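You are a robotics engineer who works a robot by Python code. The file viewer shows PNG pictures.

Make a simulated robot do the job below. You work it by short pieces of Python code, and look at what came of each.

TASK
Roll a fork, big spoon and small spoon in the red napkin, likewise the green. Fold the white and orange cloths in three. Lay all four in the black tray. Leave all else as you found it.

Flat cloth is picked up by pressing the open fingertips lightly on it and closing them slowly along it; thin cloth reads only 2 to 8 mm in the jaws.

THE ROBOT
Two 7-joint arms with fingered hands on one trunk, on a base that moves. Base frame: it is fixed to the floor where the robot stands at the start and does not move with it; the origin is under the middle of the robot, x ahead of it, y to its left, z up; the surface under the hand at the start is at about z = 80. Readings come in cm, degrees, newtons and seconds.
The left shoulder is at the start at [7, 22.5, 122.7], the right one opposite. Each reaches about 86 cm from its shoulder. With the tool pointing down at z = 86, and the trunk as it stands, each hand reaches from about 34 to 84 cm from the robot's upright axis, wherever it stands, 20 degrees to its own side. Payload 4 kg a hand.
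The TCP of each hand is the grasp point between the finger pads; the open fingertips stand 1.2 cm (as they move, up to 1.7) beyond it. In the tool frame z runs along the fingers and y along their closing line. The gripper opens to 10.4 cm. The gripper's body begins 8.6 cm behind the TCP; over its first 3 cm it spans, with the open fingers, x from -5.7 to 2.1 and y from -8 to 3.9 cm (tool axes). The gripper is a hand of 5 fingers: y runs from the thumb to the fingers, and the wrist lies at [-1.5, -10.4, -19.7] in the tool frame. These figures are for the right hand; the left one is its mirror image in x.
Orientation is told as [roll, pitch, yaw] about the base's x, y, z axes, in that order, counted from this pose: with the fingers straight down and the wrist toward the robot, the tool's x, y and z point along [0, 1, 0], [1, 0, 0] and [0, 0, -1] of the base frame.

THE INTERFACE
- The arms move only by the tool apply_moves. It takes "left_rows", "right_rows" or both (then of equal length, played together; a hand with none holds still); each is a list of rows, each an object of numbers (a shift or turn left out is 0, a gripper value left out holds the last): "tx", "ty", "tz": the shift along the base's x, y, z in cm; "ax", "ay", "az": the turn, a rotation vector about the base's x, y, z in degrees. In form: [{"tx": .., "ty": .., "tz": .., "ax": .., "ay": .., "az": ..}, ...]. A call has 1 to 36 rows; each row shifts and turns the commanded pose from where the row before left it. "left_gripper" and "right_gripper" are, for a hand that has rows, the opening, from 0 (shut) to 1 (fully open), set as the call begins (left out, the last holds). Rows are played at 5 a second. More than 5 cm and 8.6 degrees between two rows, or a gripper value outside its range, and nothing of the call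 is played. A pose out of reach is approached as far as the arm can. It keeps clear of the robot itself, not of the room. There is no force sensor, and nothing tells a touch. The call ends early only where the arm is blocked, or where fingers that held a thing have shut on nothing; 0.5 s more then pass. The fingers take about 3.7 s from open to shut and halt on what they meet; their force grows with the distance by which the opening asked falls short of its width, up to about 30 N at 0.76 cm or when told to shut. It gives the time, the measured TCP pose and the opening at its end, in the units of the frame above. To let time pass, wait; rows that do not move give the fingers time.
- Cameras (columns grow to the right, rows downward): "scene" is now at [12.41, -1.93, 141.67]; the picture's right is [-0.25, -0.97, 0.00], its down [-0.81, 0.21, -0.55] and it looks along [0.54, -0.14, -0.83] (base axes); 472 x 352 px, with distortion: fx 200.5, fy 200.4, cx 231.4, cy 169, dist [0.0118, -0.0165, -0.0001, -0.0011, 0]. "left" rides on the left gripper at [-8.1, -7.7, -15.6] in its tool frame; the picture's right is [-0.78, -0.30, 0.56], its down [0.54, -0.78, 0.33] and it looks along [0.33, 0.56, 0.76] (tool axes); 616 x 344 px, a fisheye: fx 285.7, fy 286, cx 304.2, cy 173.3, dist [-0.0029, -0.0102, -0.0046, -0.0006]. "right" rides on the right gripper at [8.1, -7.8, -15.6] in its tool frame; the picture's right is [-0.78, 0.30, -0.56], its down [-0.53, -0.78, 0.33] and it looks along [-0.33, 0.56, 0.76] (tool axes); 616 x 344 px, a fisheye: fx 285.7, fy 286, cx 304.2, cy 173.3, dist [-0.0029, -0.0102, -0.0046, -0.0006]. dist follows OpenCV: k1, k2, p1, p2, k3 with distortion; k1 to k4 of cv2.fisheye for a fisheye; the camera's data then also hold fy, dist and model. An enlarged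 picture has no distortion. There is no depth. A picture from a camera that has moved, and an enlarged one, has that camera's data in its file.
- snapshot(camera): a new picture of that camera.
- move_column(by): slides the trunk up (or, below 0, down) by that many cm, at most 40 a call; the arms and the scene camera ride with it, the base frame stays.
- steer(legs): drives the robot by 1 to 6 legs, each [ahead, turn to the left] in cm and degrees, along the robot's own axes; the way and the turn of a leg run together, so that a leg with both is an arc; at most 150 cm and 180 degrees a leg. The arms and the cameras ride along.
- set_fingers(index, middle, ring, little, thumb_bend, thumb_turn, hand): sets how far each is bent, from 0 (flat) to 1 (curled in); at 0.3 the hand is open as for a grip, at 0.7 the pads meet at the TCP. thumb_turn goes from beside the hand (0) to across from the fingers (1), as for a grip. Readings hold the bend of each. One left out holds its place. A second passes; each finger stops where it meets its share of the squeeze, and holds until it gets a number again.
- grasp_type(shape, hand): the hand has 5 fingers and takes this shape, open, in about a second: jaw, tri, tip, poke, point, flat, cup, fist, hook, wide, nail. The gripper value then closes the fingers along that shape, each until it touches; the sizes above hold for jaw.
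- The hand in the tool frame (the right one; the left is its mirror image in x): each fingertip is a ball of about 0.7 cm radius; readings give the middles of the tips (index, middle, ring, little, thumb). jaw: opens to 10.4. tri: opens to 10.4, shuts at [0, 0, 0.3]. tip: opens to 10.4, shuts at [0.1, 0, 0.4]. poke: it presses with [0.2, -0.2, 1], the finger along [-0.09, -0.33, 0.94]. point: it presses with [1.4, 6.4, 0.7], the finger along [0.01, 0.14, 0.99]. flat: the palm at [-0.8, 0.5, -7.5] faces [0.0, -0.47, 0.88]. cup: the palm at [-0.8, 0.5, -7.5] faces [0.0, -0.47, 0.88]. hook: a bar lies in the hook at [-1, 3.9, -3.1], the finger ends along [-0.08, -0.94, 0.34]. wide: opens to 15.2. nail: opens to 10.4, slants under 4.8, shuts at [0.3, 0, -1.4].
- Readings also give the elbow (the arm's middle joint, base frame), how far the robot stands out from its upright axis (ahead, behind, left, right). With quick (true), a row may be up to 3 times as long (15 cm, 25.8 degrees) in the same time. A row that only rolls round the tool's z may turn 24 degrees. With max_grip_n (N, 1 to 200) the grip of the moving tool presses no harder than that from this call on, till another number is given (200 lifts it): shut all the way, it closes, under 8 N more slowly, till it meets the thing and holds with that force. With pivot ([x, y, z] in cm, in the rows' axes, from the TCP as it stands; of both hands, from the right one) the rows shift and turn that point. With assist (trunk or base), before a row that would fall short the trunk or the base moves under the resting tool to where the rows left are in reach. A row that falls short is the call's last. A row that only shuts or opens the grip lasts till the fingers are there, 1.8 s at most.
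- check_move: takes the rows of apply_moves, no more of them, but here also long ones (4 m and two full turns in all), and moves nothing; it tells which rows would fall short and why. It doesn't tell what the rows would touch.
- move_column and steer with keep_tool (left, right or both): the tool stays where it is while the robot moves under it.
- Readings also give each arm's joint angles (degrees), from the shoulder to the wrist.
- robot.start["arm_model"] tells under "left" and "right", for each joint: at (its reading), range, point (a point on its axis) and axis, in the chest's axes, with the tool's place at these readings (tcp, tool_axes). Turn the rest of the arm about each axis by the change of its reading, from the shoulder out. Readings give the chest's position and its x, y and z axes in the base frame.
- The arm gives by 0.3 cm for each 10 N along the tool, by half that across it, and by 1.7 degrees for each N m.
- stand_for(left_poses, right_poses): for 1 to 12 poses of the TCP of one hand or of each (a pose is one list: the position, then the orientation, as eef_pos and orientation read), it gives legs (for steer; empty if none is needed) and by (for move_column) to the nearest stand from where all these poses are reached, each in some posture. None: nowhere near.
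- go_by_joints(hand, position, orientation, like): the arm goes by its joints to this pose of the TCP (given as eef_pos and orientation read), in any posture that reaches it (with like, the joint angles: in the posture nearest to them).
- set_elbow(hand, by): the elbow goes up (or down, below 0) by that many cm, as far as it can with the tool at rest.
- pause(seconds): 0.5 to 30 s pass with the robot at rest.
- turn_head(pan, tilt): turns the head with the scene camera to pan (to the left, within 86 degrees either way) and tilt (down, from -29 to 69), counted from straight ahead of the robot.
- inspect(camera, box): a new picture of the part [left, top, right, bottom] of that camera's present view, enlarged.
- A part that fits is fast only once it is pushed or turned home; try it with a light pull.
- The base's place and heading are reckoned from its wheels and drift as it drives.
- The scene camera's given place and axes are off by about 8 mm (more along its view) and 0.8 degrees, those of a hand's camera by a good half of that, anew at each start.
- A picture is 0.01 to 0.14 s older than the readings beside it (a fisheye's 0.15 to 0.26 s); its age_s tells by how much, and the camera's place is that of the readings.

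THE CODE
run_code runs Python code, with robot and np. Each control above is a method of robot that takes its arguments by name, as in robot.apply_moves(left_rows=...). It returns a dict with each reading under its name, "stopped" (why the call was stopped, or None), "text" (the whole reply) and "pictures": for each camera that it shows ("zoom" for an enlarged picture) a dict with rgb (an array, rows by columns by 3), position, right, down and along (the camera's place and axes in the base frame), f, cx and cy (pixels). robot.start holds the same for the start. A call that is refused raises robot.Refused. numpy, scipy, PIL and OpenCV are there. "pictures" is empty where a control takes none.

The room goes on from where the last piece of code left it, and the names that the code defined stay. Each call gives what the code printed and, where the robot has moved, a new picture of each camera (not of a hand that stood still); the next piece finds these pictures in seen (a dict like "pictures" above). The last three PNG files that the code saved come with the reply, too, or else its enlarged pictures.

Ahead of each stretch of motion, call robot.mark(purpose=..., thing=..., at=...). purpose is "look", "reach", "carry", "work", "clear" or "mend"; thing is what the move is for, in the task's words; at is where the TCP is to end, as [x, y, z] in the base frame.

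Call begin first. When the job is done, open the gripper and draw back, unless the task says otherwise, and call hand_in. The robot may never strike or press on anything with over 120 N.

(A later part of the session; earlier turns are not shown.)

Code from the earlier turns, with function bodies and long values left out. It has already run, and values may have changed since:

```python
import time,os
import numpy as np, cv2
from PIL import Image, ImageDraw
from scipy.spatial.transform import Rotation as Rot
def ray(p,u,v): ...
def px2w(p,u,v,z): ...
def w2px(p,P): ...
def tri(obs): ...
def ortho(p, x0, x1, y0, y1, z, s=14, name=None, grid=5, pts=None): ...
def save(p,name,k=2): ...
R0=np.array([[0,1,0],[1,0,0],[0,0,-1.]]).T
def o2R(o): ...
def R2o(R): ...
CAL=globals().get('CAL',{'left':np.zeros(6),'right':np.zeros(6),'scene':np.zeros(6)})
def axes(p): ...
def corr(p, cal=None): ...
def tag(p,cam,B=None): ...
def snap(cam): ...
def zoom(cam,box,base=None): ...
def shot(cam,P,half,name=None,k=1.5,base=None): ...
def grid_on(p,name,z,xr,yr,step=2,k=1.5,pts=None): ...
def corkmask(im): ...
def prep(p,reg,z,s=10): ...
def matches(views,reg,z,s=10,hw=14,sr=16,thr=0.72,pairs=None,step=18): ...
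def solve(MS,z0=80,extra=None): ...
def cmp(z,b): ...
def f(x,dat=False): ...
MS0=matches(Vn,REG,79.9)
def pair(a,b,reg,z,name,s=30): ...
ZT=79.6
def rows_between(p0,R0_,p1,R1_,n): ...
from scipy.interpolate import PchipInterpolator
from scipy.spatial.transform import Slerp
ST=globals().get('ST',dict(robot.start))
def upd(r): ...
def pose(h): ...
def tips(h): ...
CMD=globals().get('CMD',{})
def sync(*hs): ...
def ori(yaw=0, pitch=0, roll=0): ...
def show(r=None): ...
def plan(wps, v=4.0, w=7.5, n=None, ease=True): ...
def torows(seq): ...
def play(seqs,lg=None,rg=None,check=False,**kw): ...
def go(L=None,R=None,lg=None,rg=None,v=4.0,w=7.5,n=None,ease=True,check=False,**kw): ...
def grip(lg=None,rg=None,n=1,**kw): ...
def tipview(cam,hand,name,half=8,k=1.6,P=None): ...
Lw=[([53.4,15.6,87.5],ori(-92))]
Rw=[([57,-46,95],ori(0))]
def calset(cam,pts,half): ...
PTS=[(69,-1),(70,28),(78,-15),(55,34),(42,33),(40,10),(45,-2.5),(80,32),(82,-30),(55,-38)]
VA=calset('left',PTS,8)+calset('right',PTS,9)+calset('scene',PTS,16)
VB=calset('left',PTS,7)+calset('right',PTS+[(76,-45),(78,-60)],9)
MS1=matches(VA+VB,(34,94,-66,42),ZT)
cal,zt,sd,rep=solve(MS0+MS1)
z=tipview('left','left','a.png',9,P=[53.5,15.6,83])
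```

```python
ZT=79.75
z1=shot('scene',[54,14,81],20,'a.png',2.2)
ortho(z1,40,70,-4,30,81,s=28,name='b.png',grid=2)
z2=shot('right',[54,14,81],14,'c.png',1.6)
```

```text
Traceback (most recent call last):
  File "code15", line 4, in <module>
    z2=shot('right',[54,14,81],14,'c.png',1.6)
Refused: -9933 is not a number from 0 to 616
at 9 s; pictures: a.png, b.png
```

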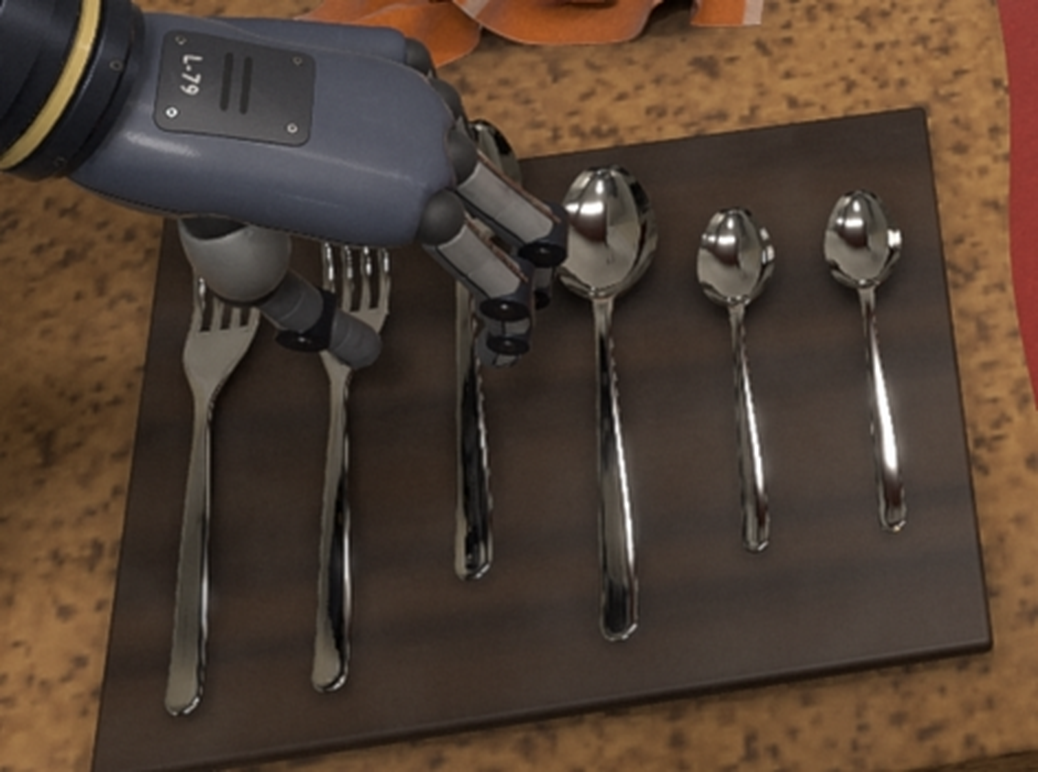

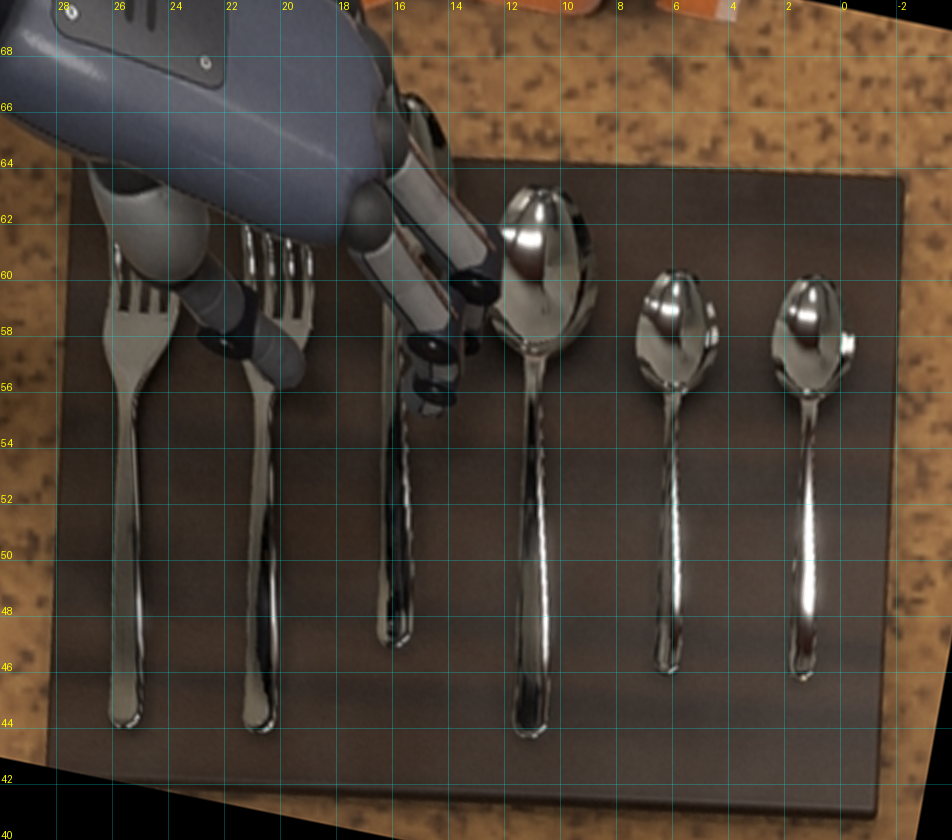

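```python
robot.mark(purpose='reach',thing='big spoon',at=[56.6,15.72,82.05])
go(L=[([56.6,15.72,84.6],ori(-91.5),2.5),([56.6,15.72,82.05],ori(-91.5),1.5)]);show()
z=tipview('left','left','a.png',8)
ortho(z,46,66,8,24,81.9,s=40,name='b.png',grid=2,pts=tips('left')[[0,1,4]]);
```

```text
left [56.65, 15.75, 82.21] [0.0, -0.1, -91.7] w 3.08 err [0.05 0.03 0.16] elbow [29.3, 35.0, 96.1] q [26.5, 23.2, -21.4, 86.8, 65.7, -91.3, -68.3]
right [56.91, -46.05, 95.08] [0.0, 0.1, 0.2] w 10.37 err [-0.09 -0.05  0.08] elbow [17.0, -55.3, 120.6] q [25.1, 86.8, -36.8, 106.0, 68.5, -45.2, 25.7]
t 10.3 base [6.99, -0.17, 0.1] chest z 122.67
at 10 s; pictures: scene, left, a.png, b.png
```

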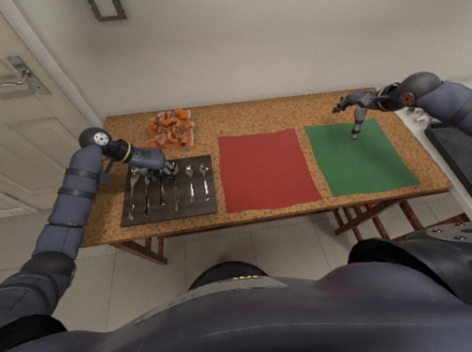

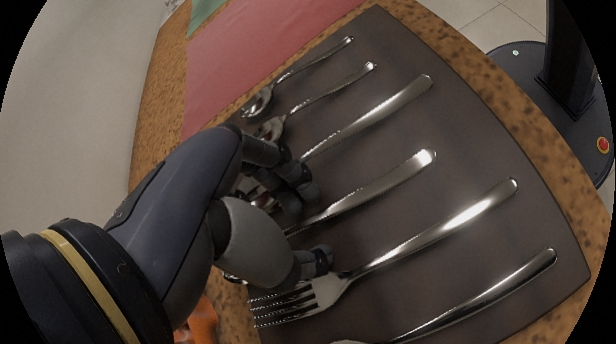

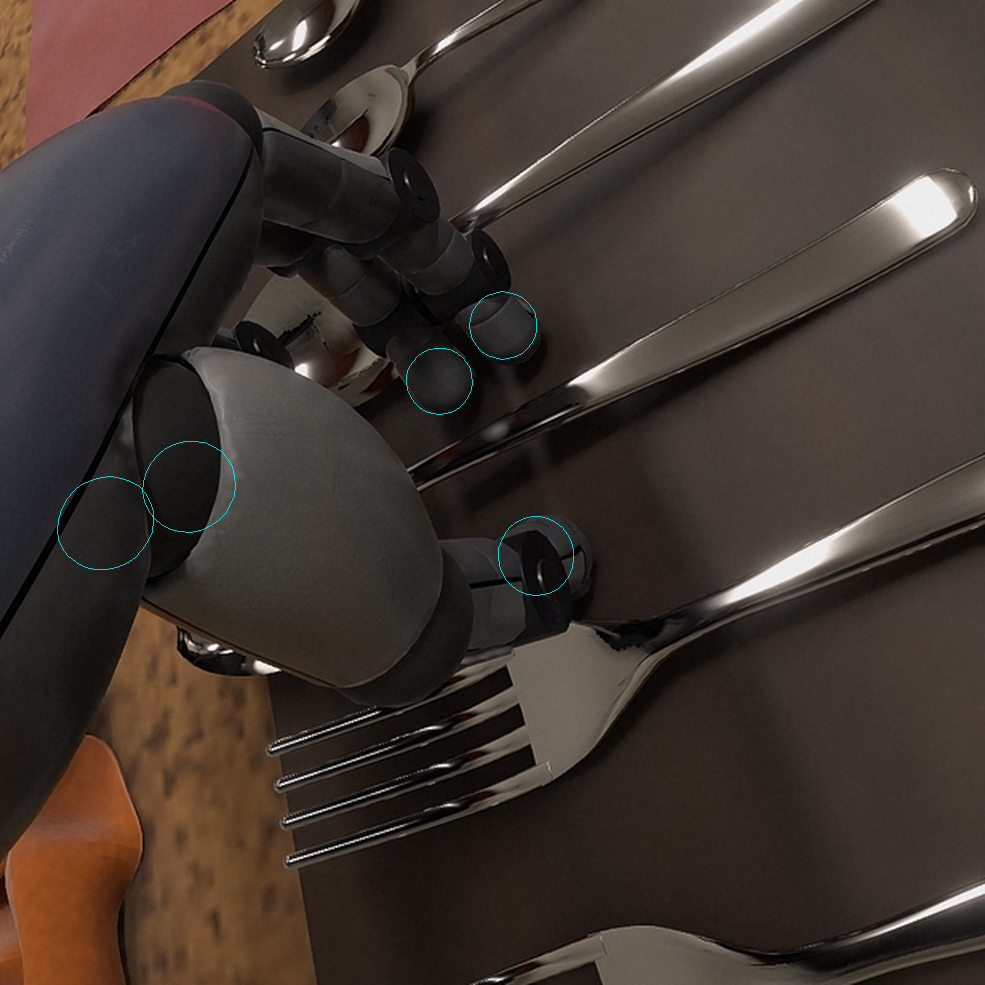

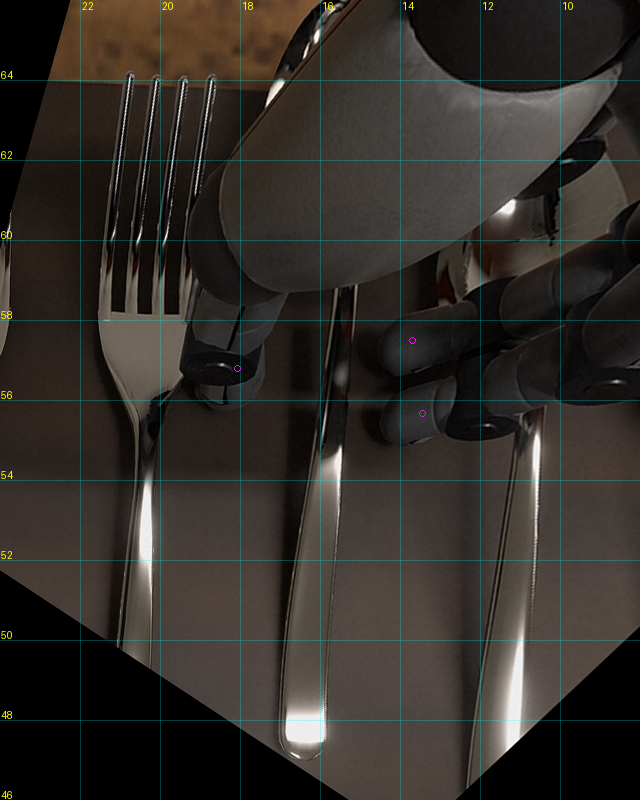

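```python
print(ST['left_fingertips'],ST['left_bend'])
grip(lg=0,max_grip_n=12);show();print(ST['left_fingertips'],ST['left_bend'])
z=tipview('left','left','a.png',8)
```

```text
[[-0.93, 2.33, 0.42], [0.91, 2.04, 0.4], [2.49, -0.68, -5.5], [3.64, -0.84, -6.19], [0.07, -2.32, 0.3]] [0.58, 0.59, 0.95, 0.96, 0.59, 1.0]
left [56.69, 15.63, 82.13] [0.0, -0.1, -91.8] w 0.0 err [ 0.09 -0.09  0.08] elbow [29.3, 34.9, 96.1] q [26.5, 23.2, -21.5, 86.8, 65.7, -91.2, -68.2]
right [56.94, -46.07, 95.05] [0.0, 0.1, 0.2] w 10.37 err [-0.06 -0.07  0.05] elbow [17.0, -55.3, 120.6] q [25.1, 86.8, -36.7, 106.0, 68.6, -45.2, 25.7]
t 12.2 base [7.0, -0.17, 0.1] chest z 122.66
[[-0.86, 0.14, 0.33], [1.03, 0.08, 0.15], [2.51, -0.66, -6.14], [3.54, -0.63, -6.68], [-0.01, -0.46, 0.13]] [0.71, 0.72, 0.99, 0.99, 0.69, 1.0]
at 12 s; pictures: scene, left, a.png
```

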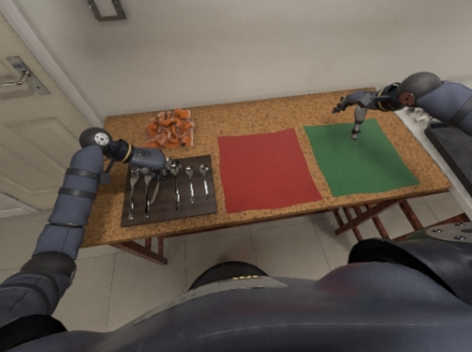

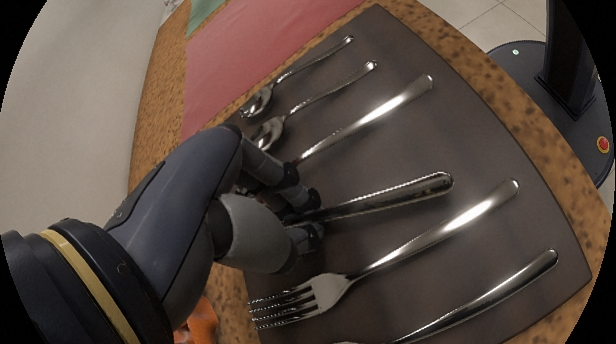

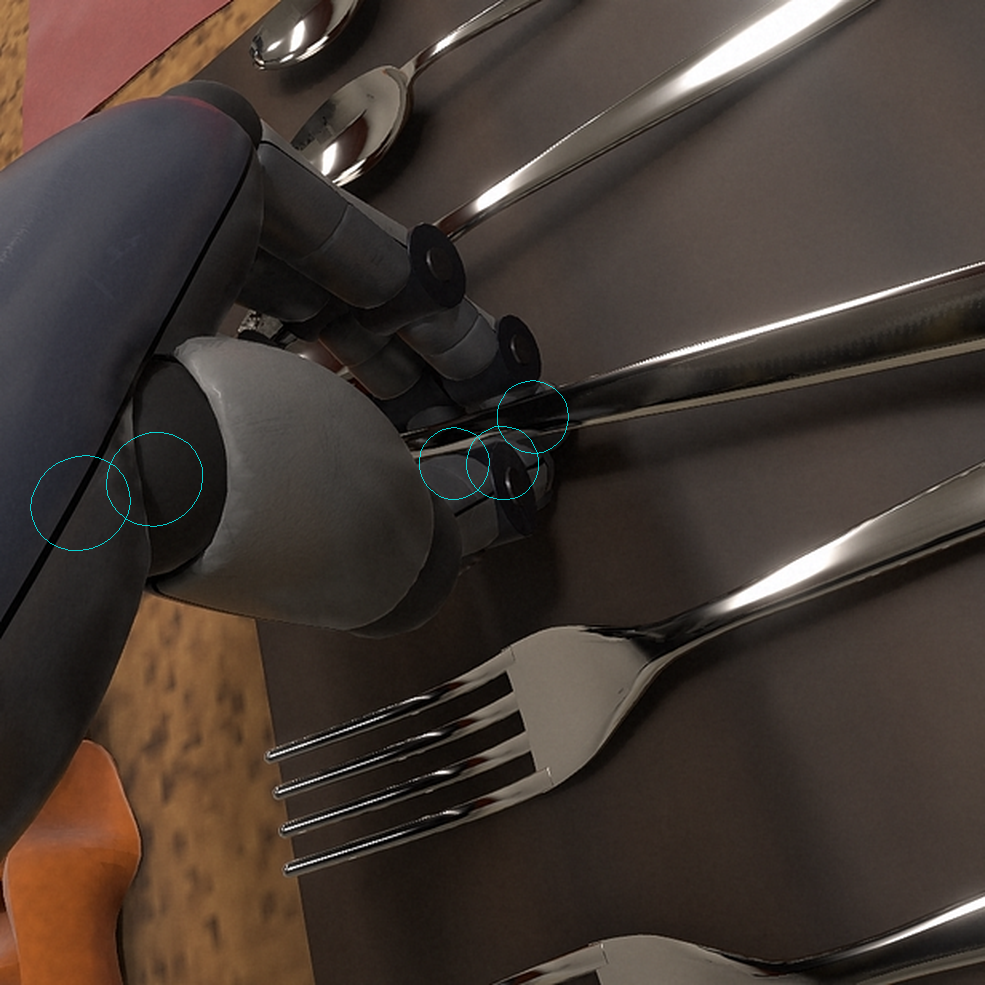

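```python
z1=shot('scene',[56,16,82],14,'a.png',2.2)
z2=shot('left',[52,16,82],9,'b.png',1.6)
```

```text
at 12 s; pictures: a.png, b.png
```

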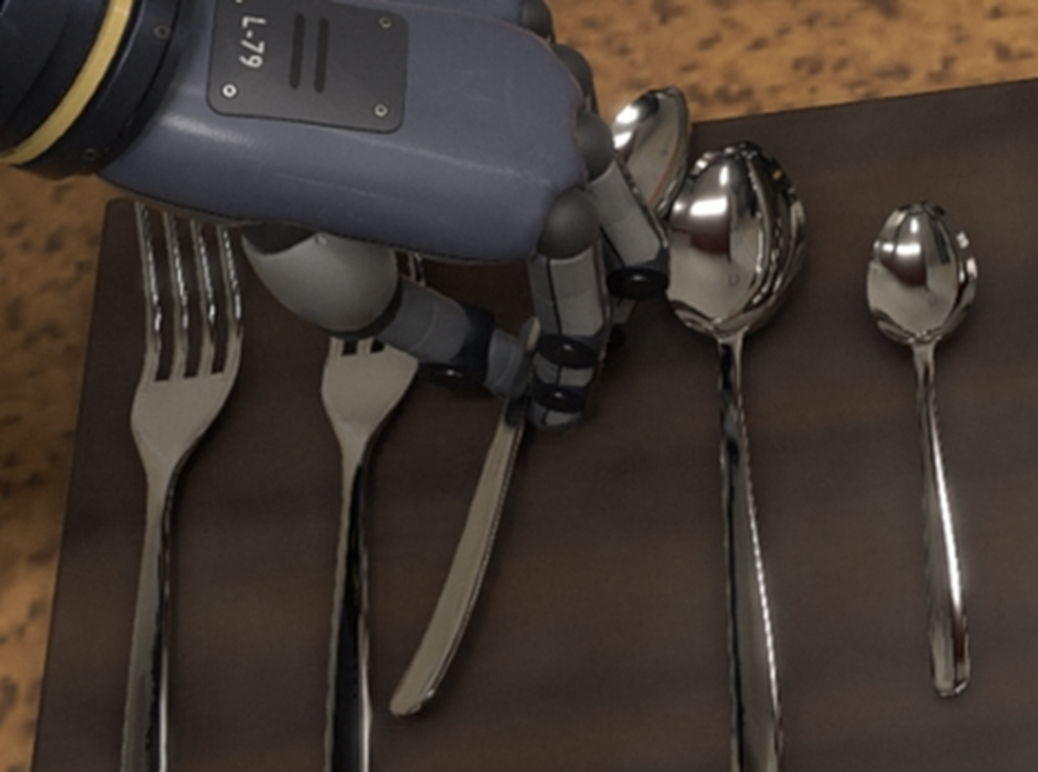

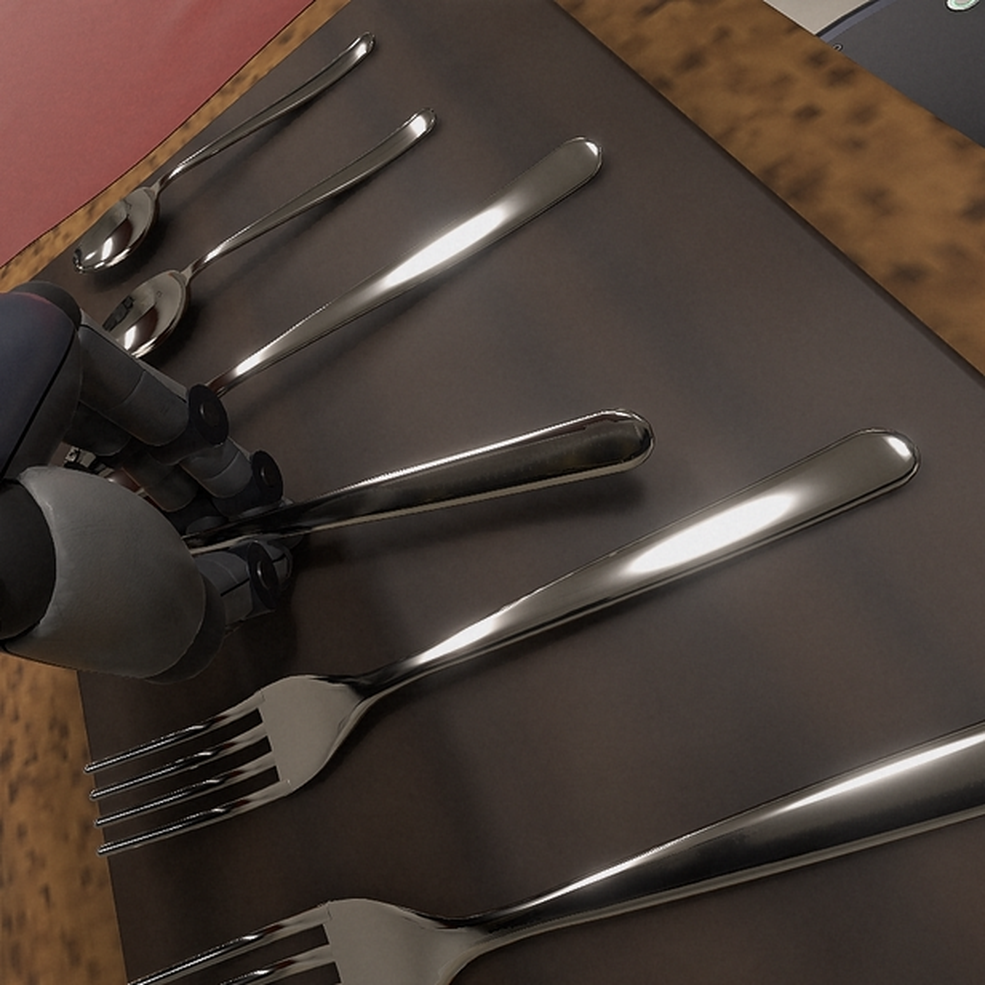

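```python
robot.mark(purpose='mend',thing='big spoon',at=[56.6,15.72,82.7])
grip(lg=0.24)
go(L=[([56.6,15.72,82.7],ori(-91.5))],n=2);show();print(ST['left_fingertips'])
def both(reg,z,name,cams=('left','scene'),s=36,pts=None,grid=2):
    c=[(reg[0]+reg[1])/2,(reg[2]+reg[3])/2,z];hf=max(reg[1]-reg[0],reg[3]-reg[2])/2
    ims=[];zs=[]
    for cam in cams:
        zz=shot(cam,c,hf*(1.45 if cam=='scene' else 1.1));zs.append(zz)
        ortho(zz,*reg,z,s=s,name='/tmp/t.png',grid=grid,pts=pts);ims.append(Image.open('/tmp/t.png').copy())
    I=Image.new('RGB',(sum(i.width for i in ims),ims[0].height))
    for k,i in enumerate(ims): I.paste(i,(k*i.width,0))
    I.save(name);return zs
zs=both((45,69,8,24),82.2,'a.png',pts=tips('left')[[0,1,4]])
```

```text
left [56.58, 15.66, 82.65] [-0.1, 0.0, -91.8] w 2.14 err [-0.02 -0.06 -0.05] elbow [29.3, 35.0, 96.2] q [26.7, 23.4, -21.4, 87.6, 65.9, -91.8, -67.5]
right [56.94, -46.06, 95.06] [0.0, 0.1, 0.2] w 10.37 err [-0.06 -0.06  0.06] elbow [17.0, -55.3, 120.6] q [25.1, 86.8, -36.7, 106.0, 68.6, -45.2, 25.7]
t 14.4 base [6.99, -0.17, 0.1] chest z 122.65
[[-0.91, 1.89, 0.41], [0.92, 1.9, 0.4], [2.41, -0.64, -5.58], [3.63, -0.81, -6.29], [0.03, -1.98, 0.38]]
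at 14 s; pictures: scene, left, t.png, a.png
```

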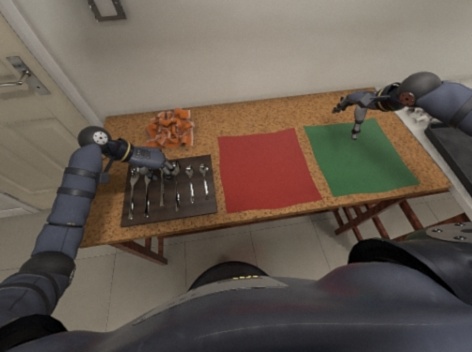

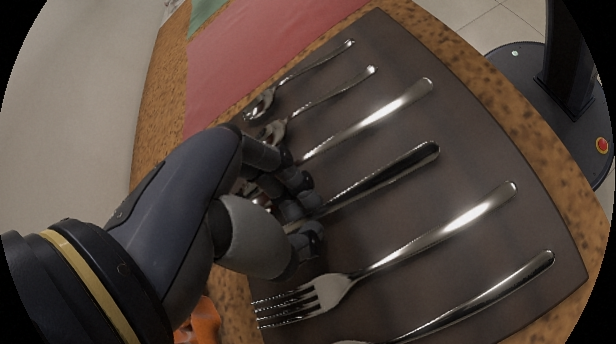

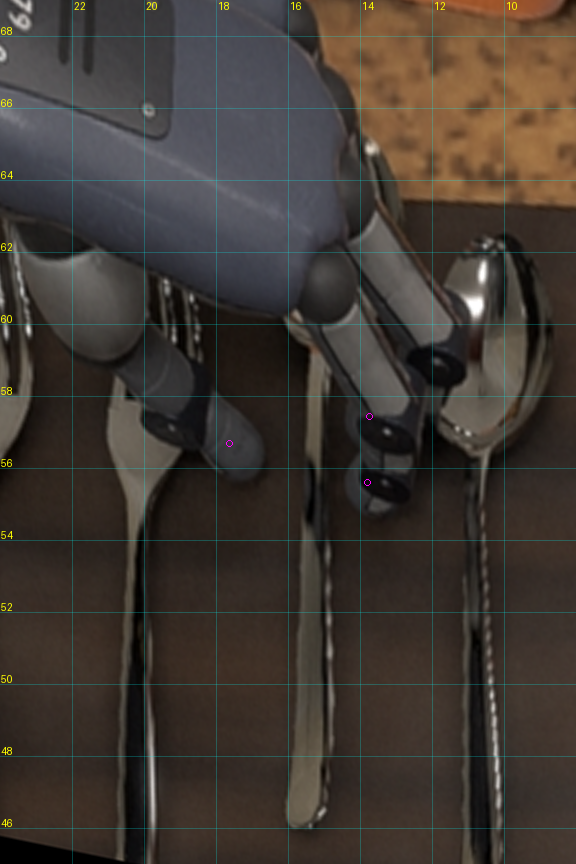

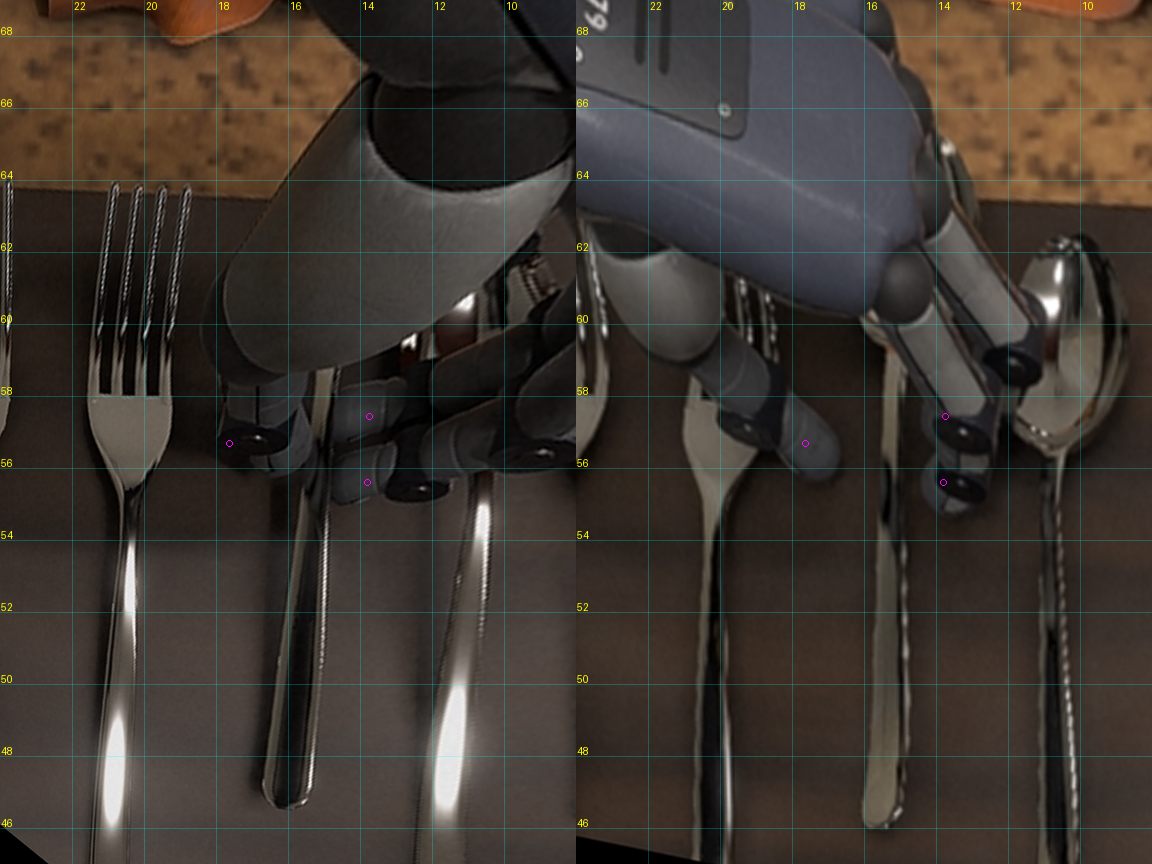

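```python
src=open('/workdir/h4.py').read()
def both(reg,z,name,cams=('left','scene'),s=36,pts=None,grid=2):
    c=[(reg[0]+reg[1])/2,(reg[2]+reg[3])/2,z];hf=max(reg[1]-reg[0],reg[3]-reg[2])/2
    ims=[];zs=[]
    for cam in cams:
        zz=shot(cam,c,hf*(1.45 if cam=='scene' else 1.1));zs.append(zz)
        ortho(zz,*reg,z,s=s,name='/tmp/t.bmp',grid=grid,pts=pts);ims.append(Image.open('/tmp/t.bmp').copy())
    I=Image.new('RGB',(sum(i.width for i in ims),ims[0].height))
    for k,i in enumerate(ims): I.paste(i,(k*i.width,0))
    I.save(name);return zs
robot.mark(purpose='reach',thing='big spoon',at=[56.6,15.25,82.65])
go(L=[([56.6,15.25,82.65],ori(-91.5))],n=1)
grip(lg=0,max_grip_n=10);time.sleep(0.4);show();print(ST['left_fingertips'],ST['left_bend'])
z=tipview('left','left','a.png',8)
z1=shot('scene',[56,16,82],14,'b.png',2.2)
```

```text
left [56.62, 15.26, 82.63] [-0.1, 0.0, -91.8] w 0.12 err [ 0.02  0.01 -0.02] elbow [29.4, 34.8, 96.1] q [26.8, 23.0, -21.7, 87.6, 65.6, -91.6, -67.1]
right [56.95, -46.05, 95.05] [0.0, 0.1, 0.2] w 10.37 err [-0.05 -0.05  0.05] elbow [17.0, -55.3, 120.6] q [25.1, 86.8, -36.7, 106.0, 68.5, -45.2, 25.7]
t 16.6 base [6.99, -0.17, 0.1] chest z 122.66
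[[-0.79, 0.42, 0.26], [0.85, 0.32, 0.17], [2.46, -0.68, -6.09], [3.6, -0.79, -6.68], [-0.06, -0.4, 0.12]] [0.71, 0.71, 0.99, 1.0, 0.72, 1.0]
at 17 s; pictures: scene, left, a.png, b.png
```

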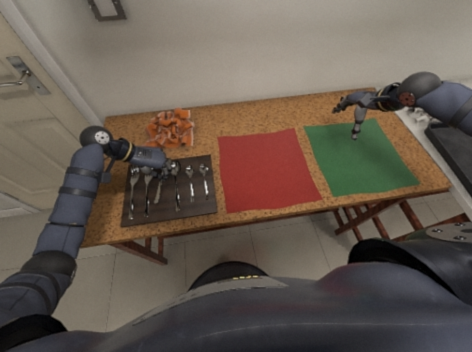

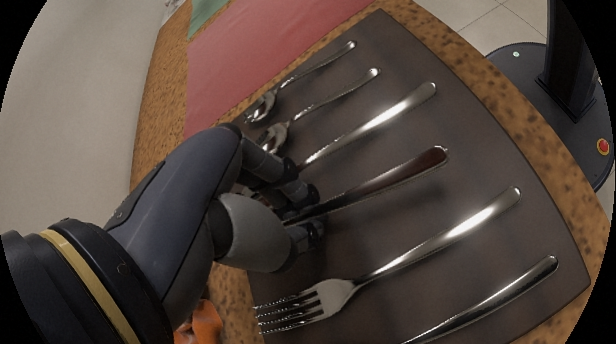

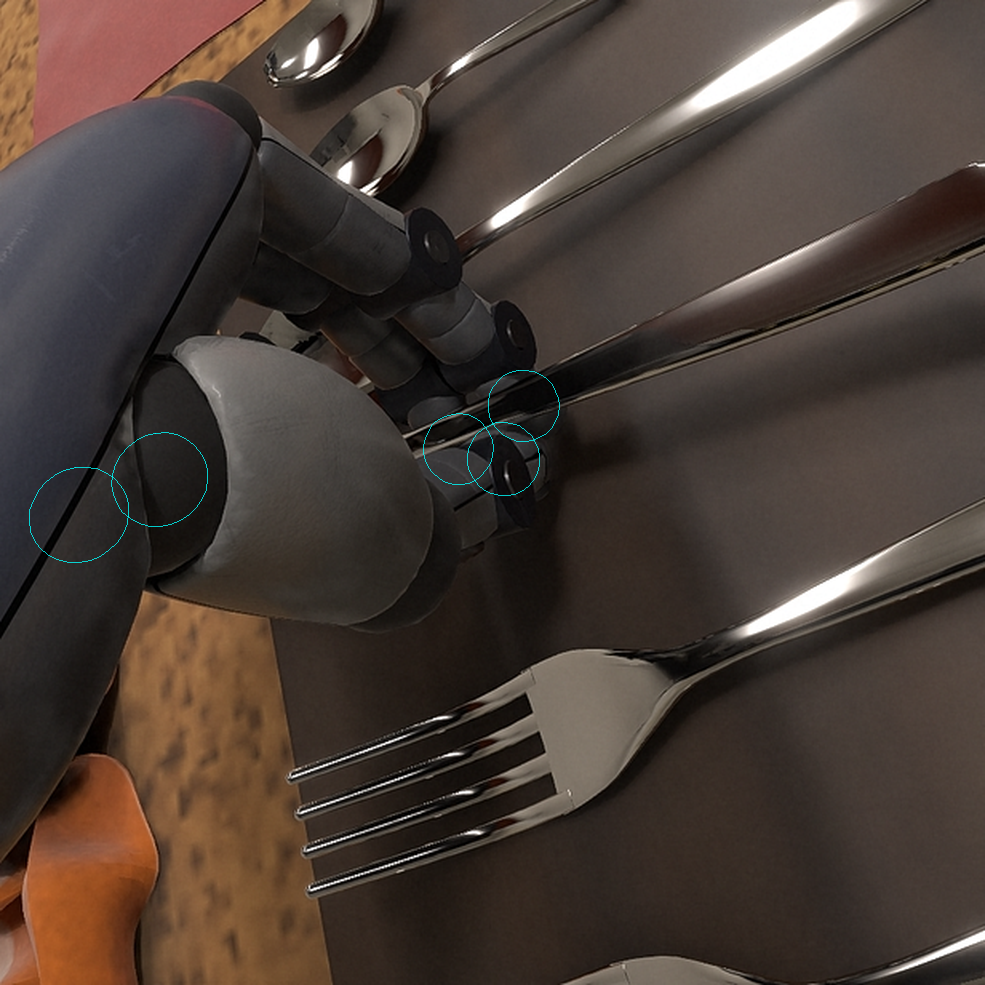

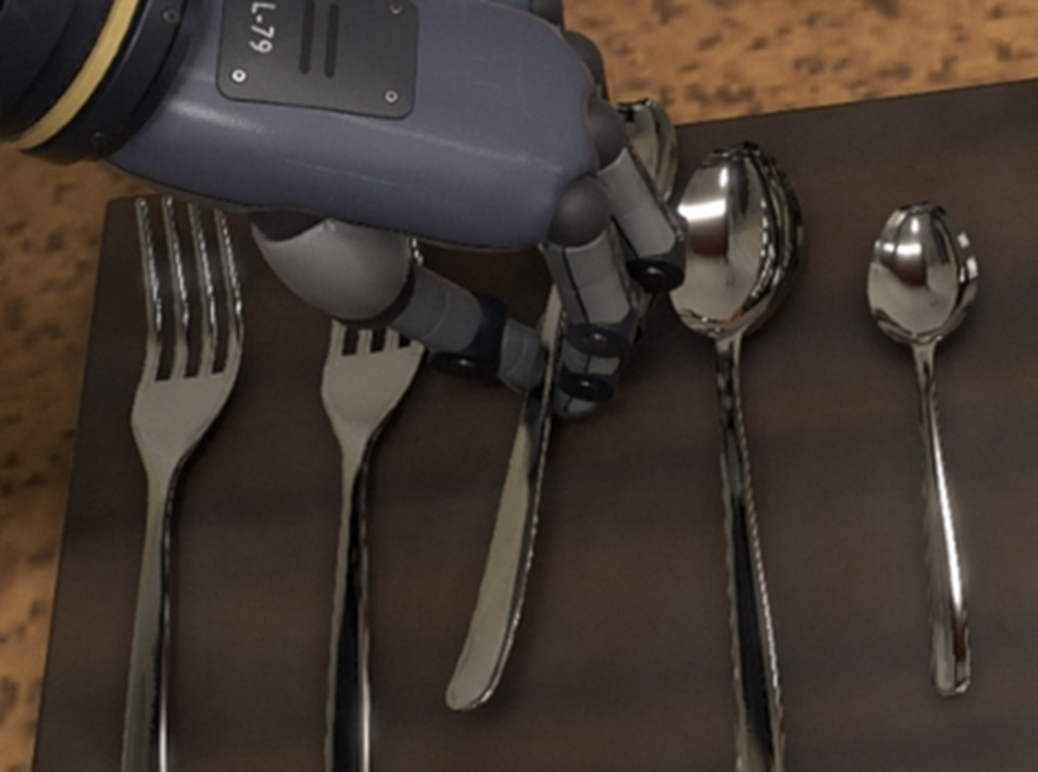

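```python
robot.mark(purpose='carry',thing='big spoon',at=[56.6,15.25,86])
go(L=[([56.6,15.25,86],ori(-91.5),0.8)]);time.sleep(0.4);show();print(ST['left_fingertips'],ST['left_bend'])
z=tipview('left','left','a.png',11)
z1=shot('scene',[56,16,84],15,'b.png',2.2)
```

```text
left [56.6, 15.23, 85.93] [0.0, 0.0, -91.8] w 0.0 err [ 0.   -0.02 -0.07] elbow [30.2, 35.2, 96.8] q [28.7, 23.7, -21.1, 91.2, 67.0, -94.9, -63.3]
right [56.95, -46.05, 95.05] [0.0, 0.1, 0.2] w 10.37 err [-0.05 -0.05  0.05] elbow [17.0, -55.3, 120.6] q [25.1, 86.8, -36.7, 106.0, 68.5, -45.2, 25.7]
t 18.1 base [6.99, -0.17, 0.1] chest z 122.66
[[-0.87, 0.54, 0.34], [0.89, 0.39, 0.29], [2.47, -0.53, -6.46], [3.79, -0.56, -6.82], [0.03, -0.55, 0.17]] [0.7, 0.71, 1.0, 1.0, 0.71, 1.0]
at 18 s; pictures: scene, left, a.png, b.png
```

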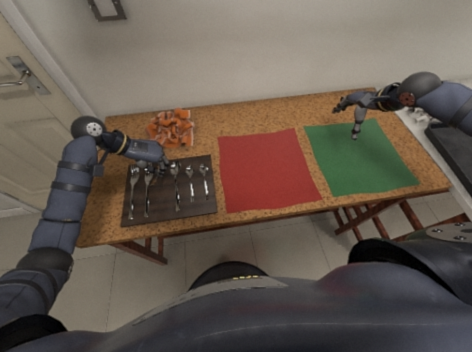

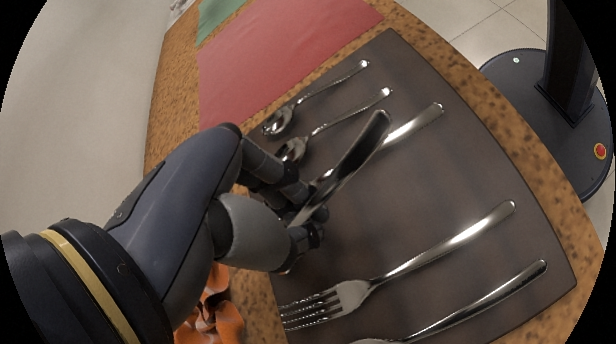

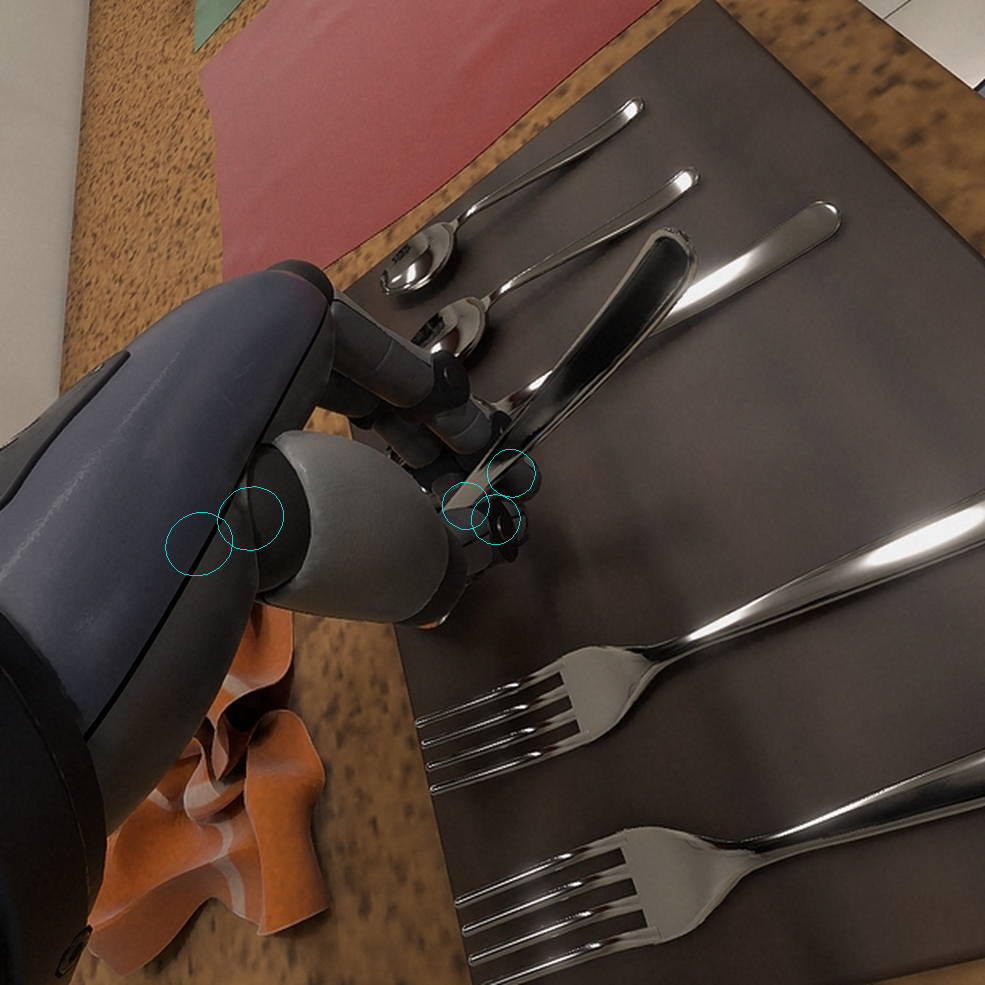

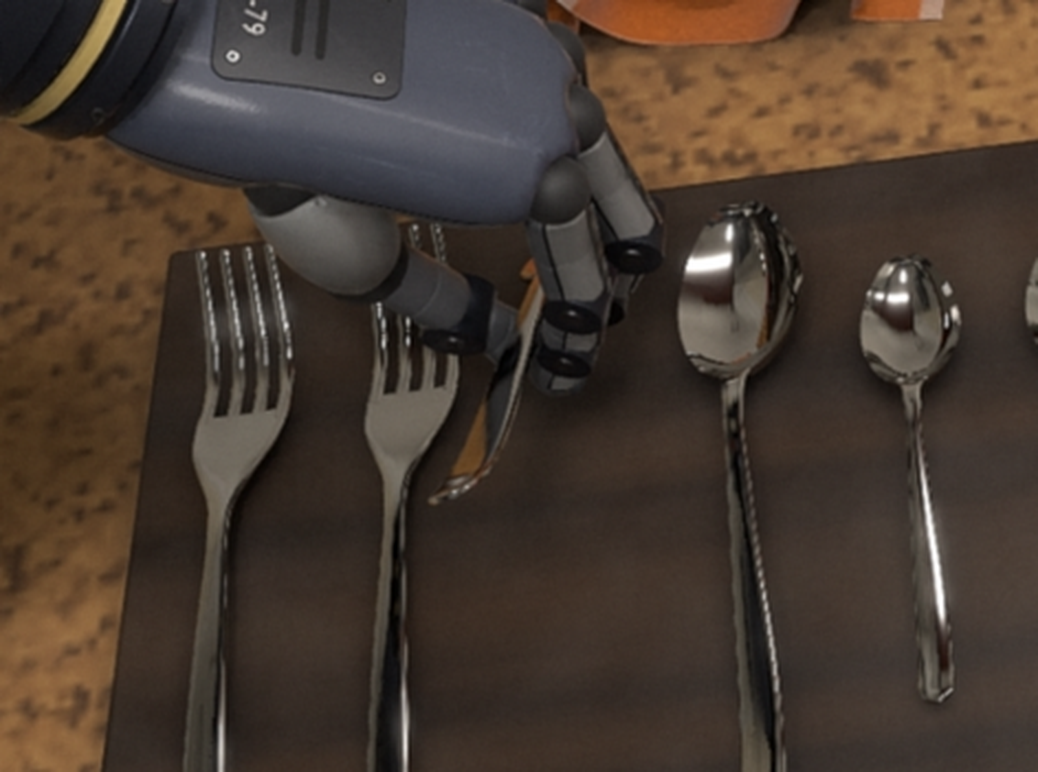

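```python
robot.mark(purpose='mend',thing='big spoon',at=[56.6,15.25,82.7])
go(L=[([56.6,15.25,82.6],ori(-91.5),1.0)])
grip(lg=0.24);time.sleep(0.6);show()
zs=both((45,69,8,24),82.2,'a.png',pts=tips('left')[[0,1,4]])
z=tipview('left','left','b.png',5)
z=tipview('scene','left','c.png',8,k=2.2)
```

```text
left [56.6, 15.21, 82.56] [-0.1, 0.0, -91.8] w 2.45 err [ 0.   -0.04 -0.04] elbow [29.4, 34.9, 96.2] q [26.8, 23.1, -22.1, 87.6, 65.8, -91.3, -67.1]
right [56.95, -46.05, 95.05] [0.0, 0.1, 0.2] w 10.37 err [-0.05 -0.05  0.05] elbow [17.0, -55.3, 120.6] q [25.1, 86.8, -36.7, 106.0, 68.5, -45.2, 25.7]
t 20.7 base [6.99, -0.17, 0.1] chest z 122.66
at 21 s; pictures: scene, left, a.png, b.png, c.png
```

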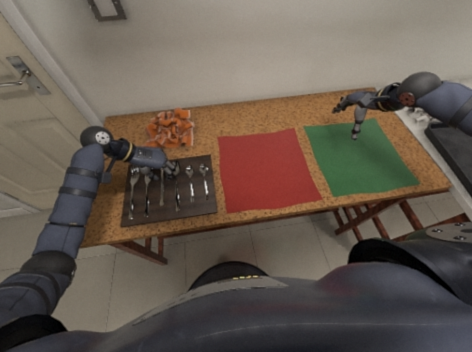

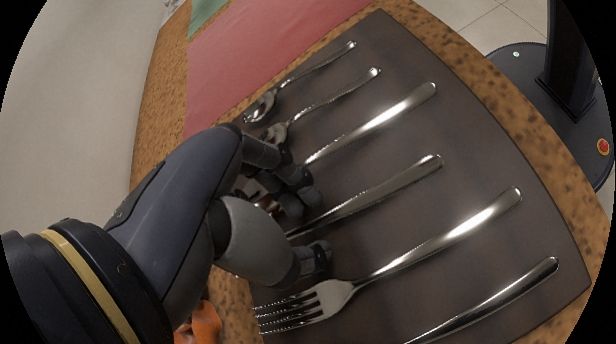

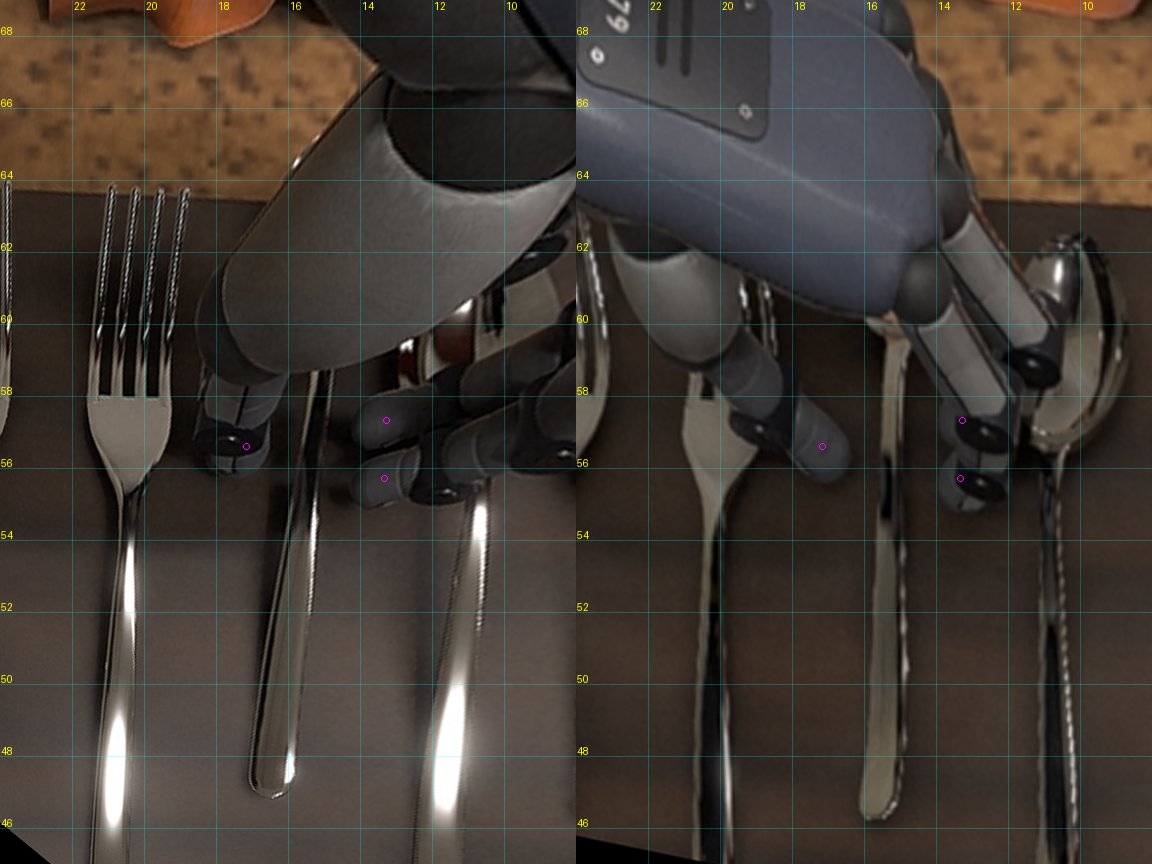

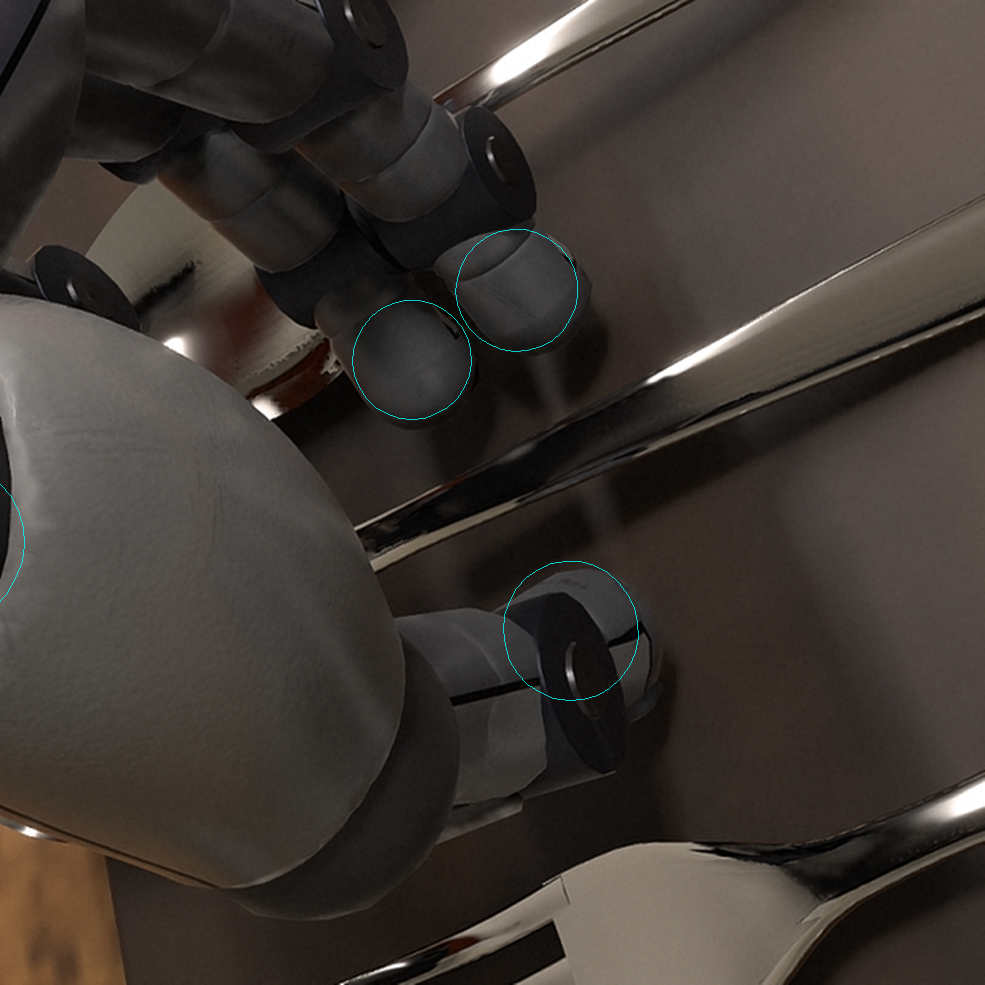

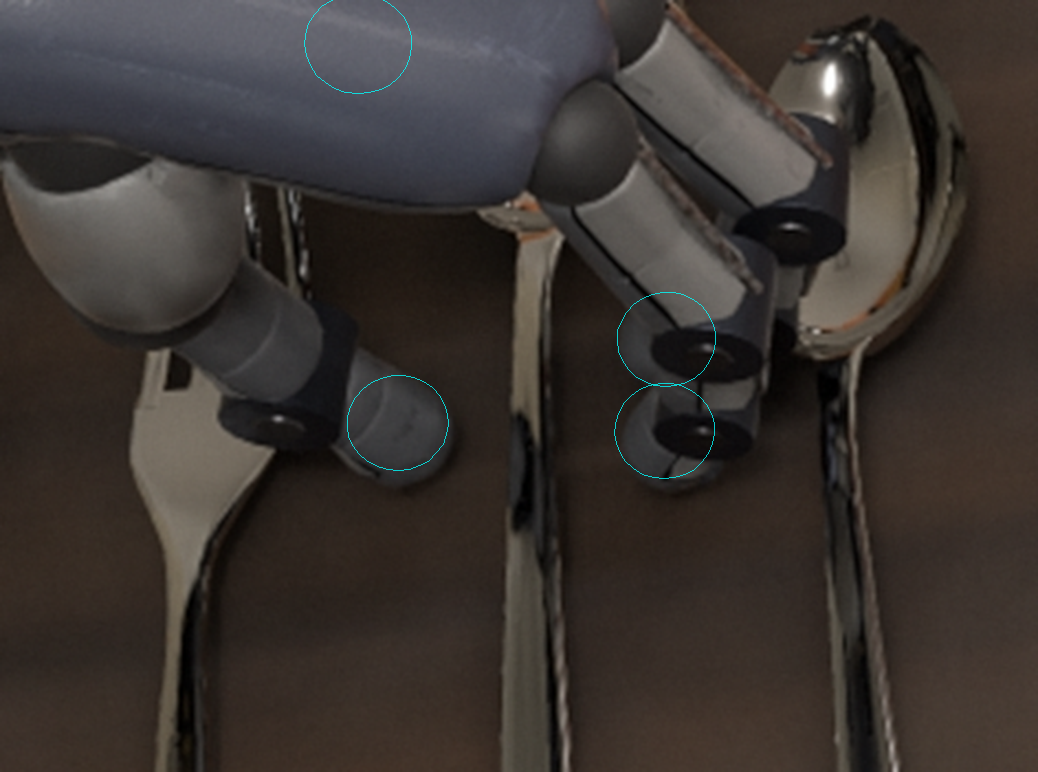

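```python
cal,zt,sd,rep=solve(MS0+MS1,extra=lambda c,z:[(z-80.08)/0.01]);CAL.update(cal);ZT=zt
print({k:np.round(v,2) for k,v in cal.items()},zt,np.abs([x[3] for x in rep]).max(0))
robot.mark(purpose='reach',thing='big spoon',at=[57.7,15.2,83.1])
go(L=[([57.7,15.2,83.1],ori(-92))],n=2)
grip(lg=0,max_grip_n=4);time.sleep(1.0);show();print(ST['left_fingertips'],ST['left_bend'])
z=tipview('left','left','b.png',6)
z=tipview('scene','left','c.png',10,k=2.2)
```

```text
{'left': array([-0.33, -0.03, -0.61,  0.06,  0.02,  0.17]), 'right': array([-0.05, -0.59, -0.19, -0.55, -0.11, -0.04]), 'scene': array([ 0.11,  0.17, -0.83, -0.21, -0.4 , -0.03])} 80.07703762103178 [0.1  0.06]
left [57.71, 15.19, 83.17] [-0.1, 0.0, -91.8] w 0.03 err [ 0.01 -0.01  0.07] elbow [30.5, 34.6, 96.6] q [29.0, 22.5, -22.3, 85.4, 65.9, -91.8, -67.4]
right [56.93, -46.05, 95.06] [0.0, 0.1, 0.2] w 10.37 err [-0.07 -0.05  0.06] elbow [17.0, -55.3, 120.6] q [25.0, 86.8, -36.8, 106.0, 68.5, -45.2, 25.7]
t 23.2 base [6.99, -0.17, 0.1] chest z 122.66
[[-0.9, 0.75, 0.39], [0.77, 0.88, 0.37], [2.54, -0.63, -5.95], [3.63, -0.84, -6.53], [0.01, -0.72, 0.28]] [0.69, 0.68, 0.97, 0.99, 0.7, 1.0]
at 23 s; pictures: scene, left, b.png, c.png
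```

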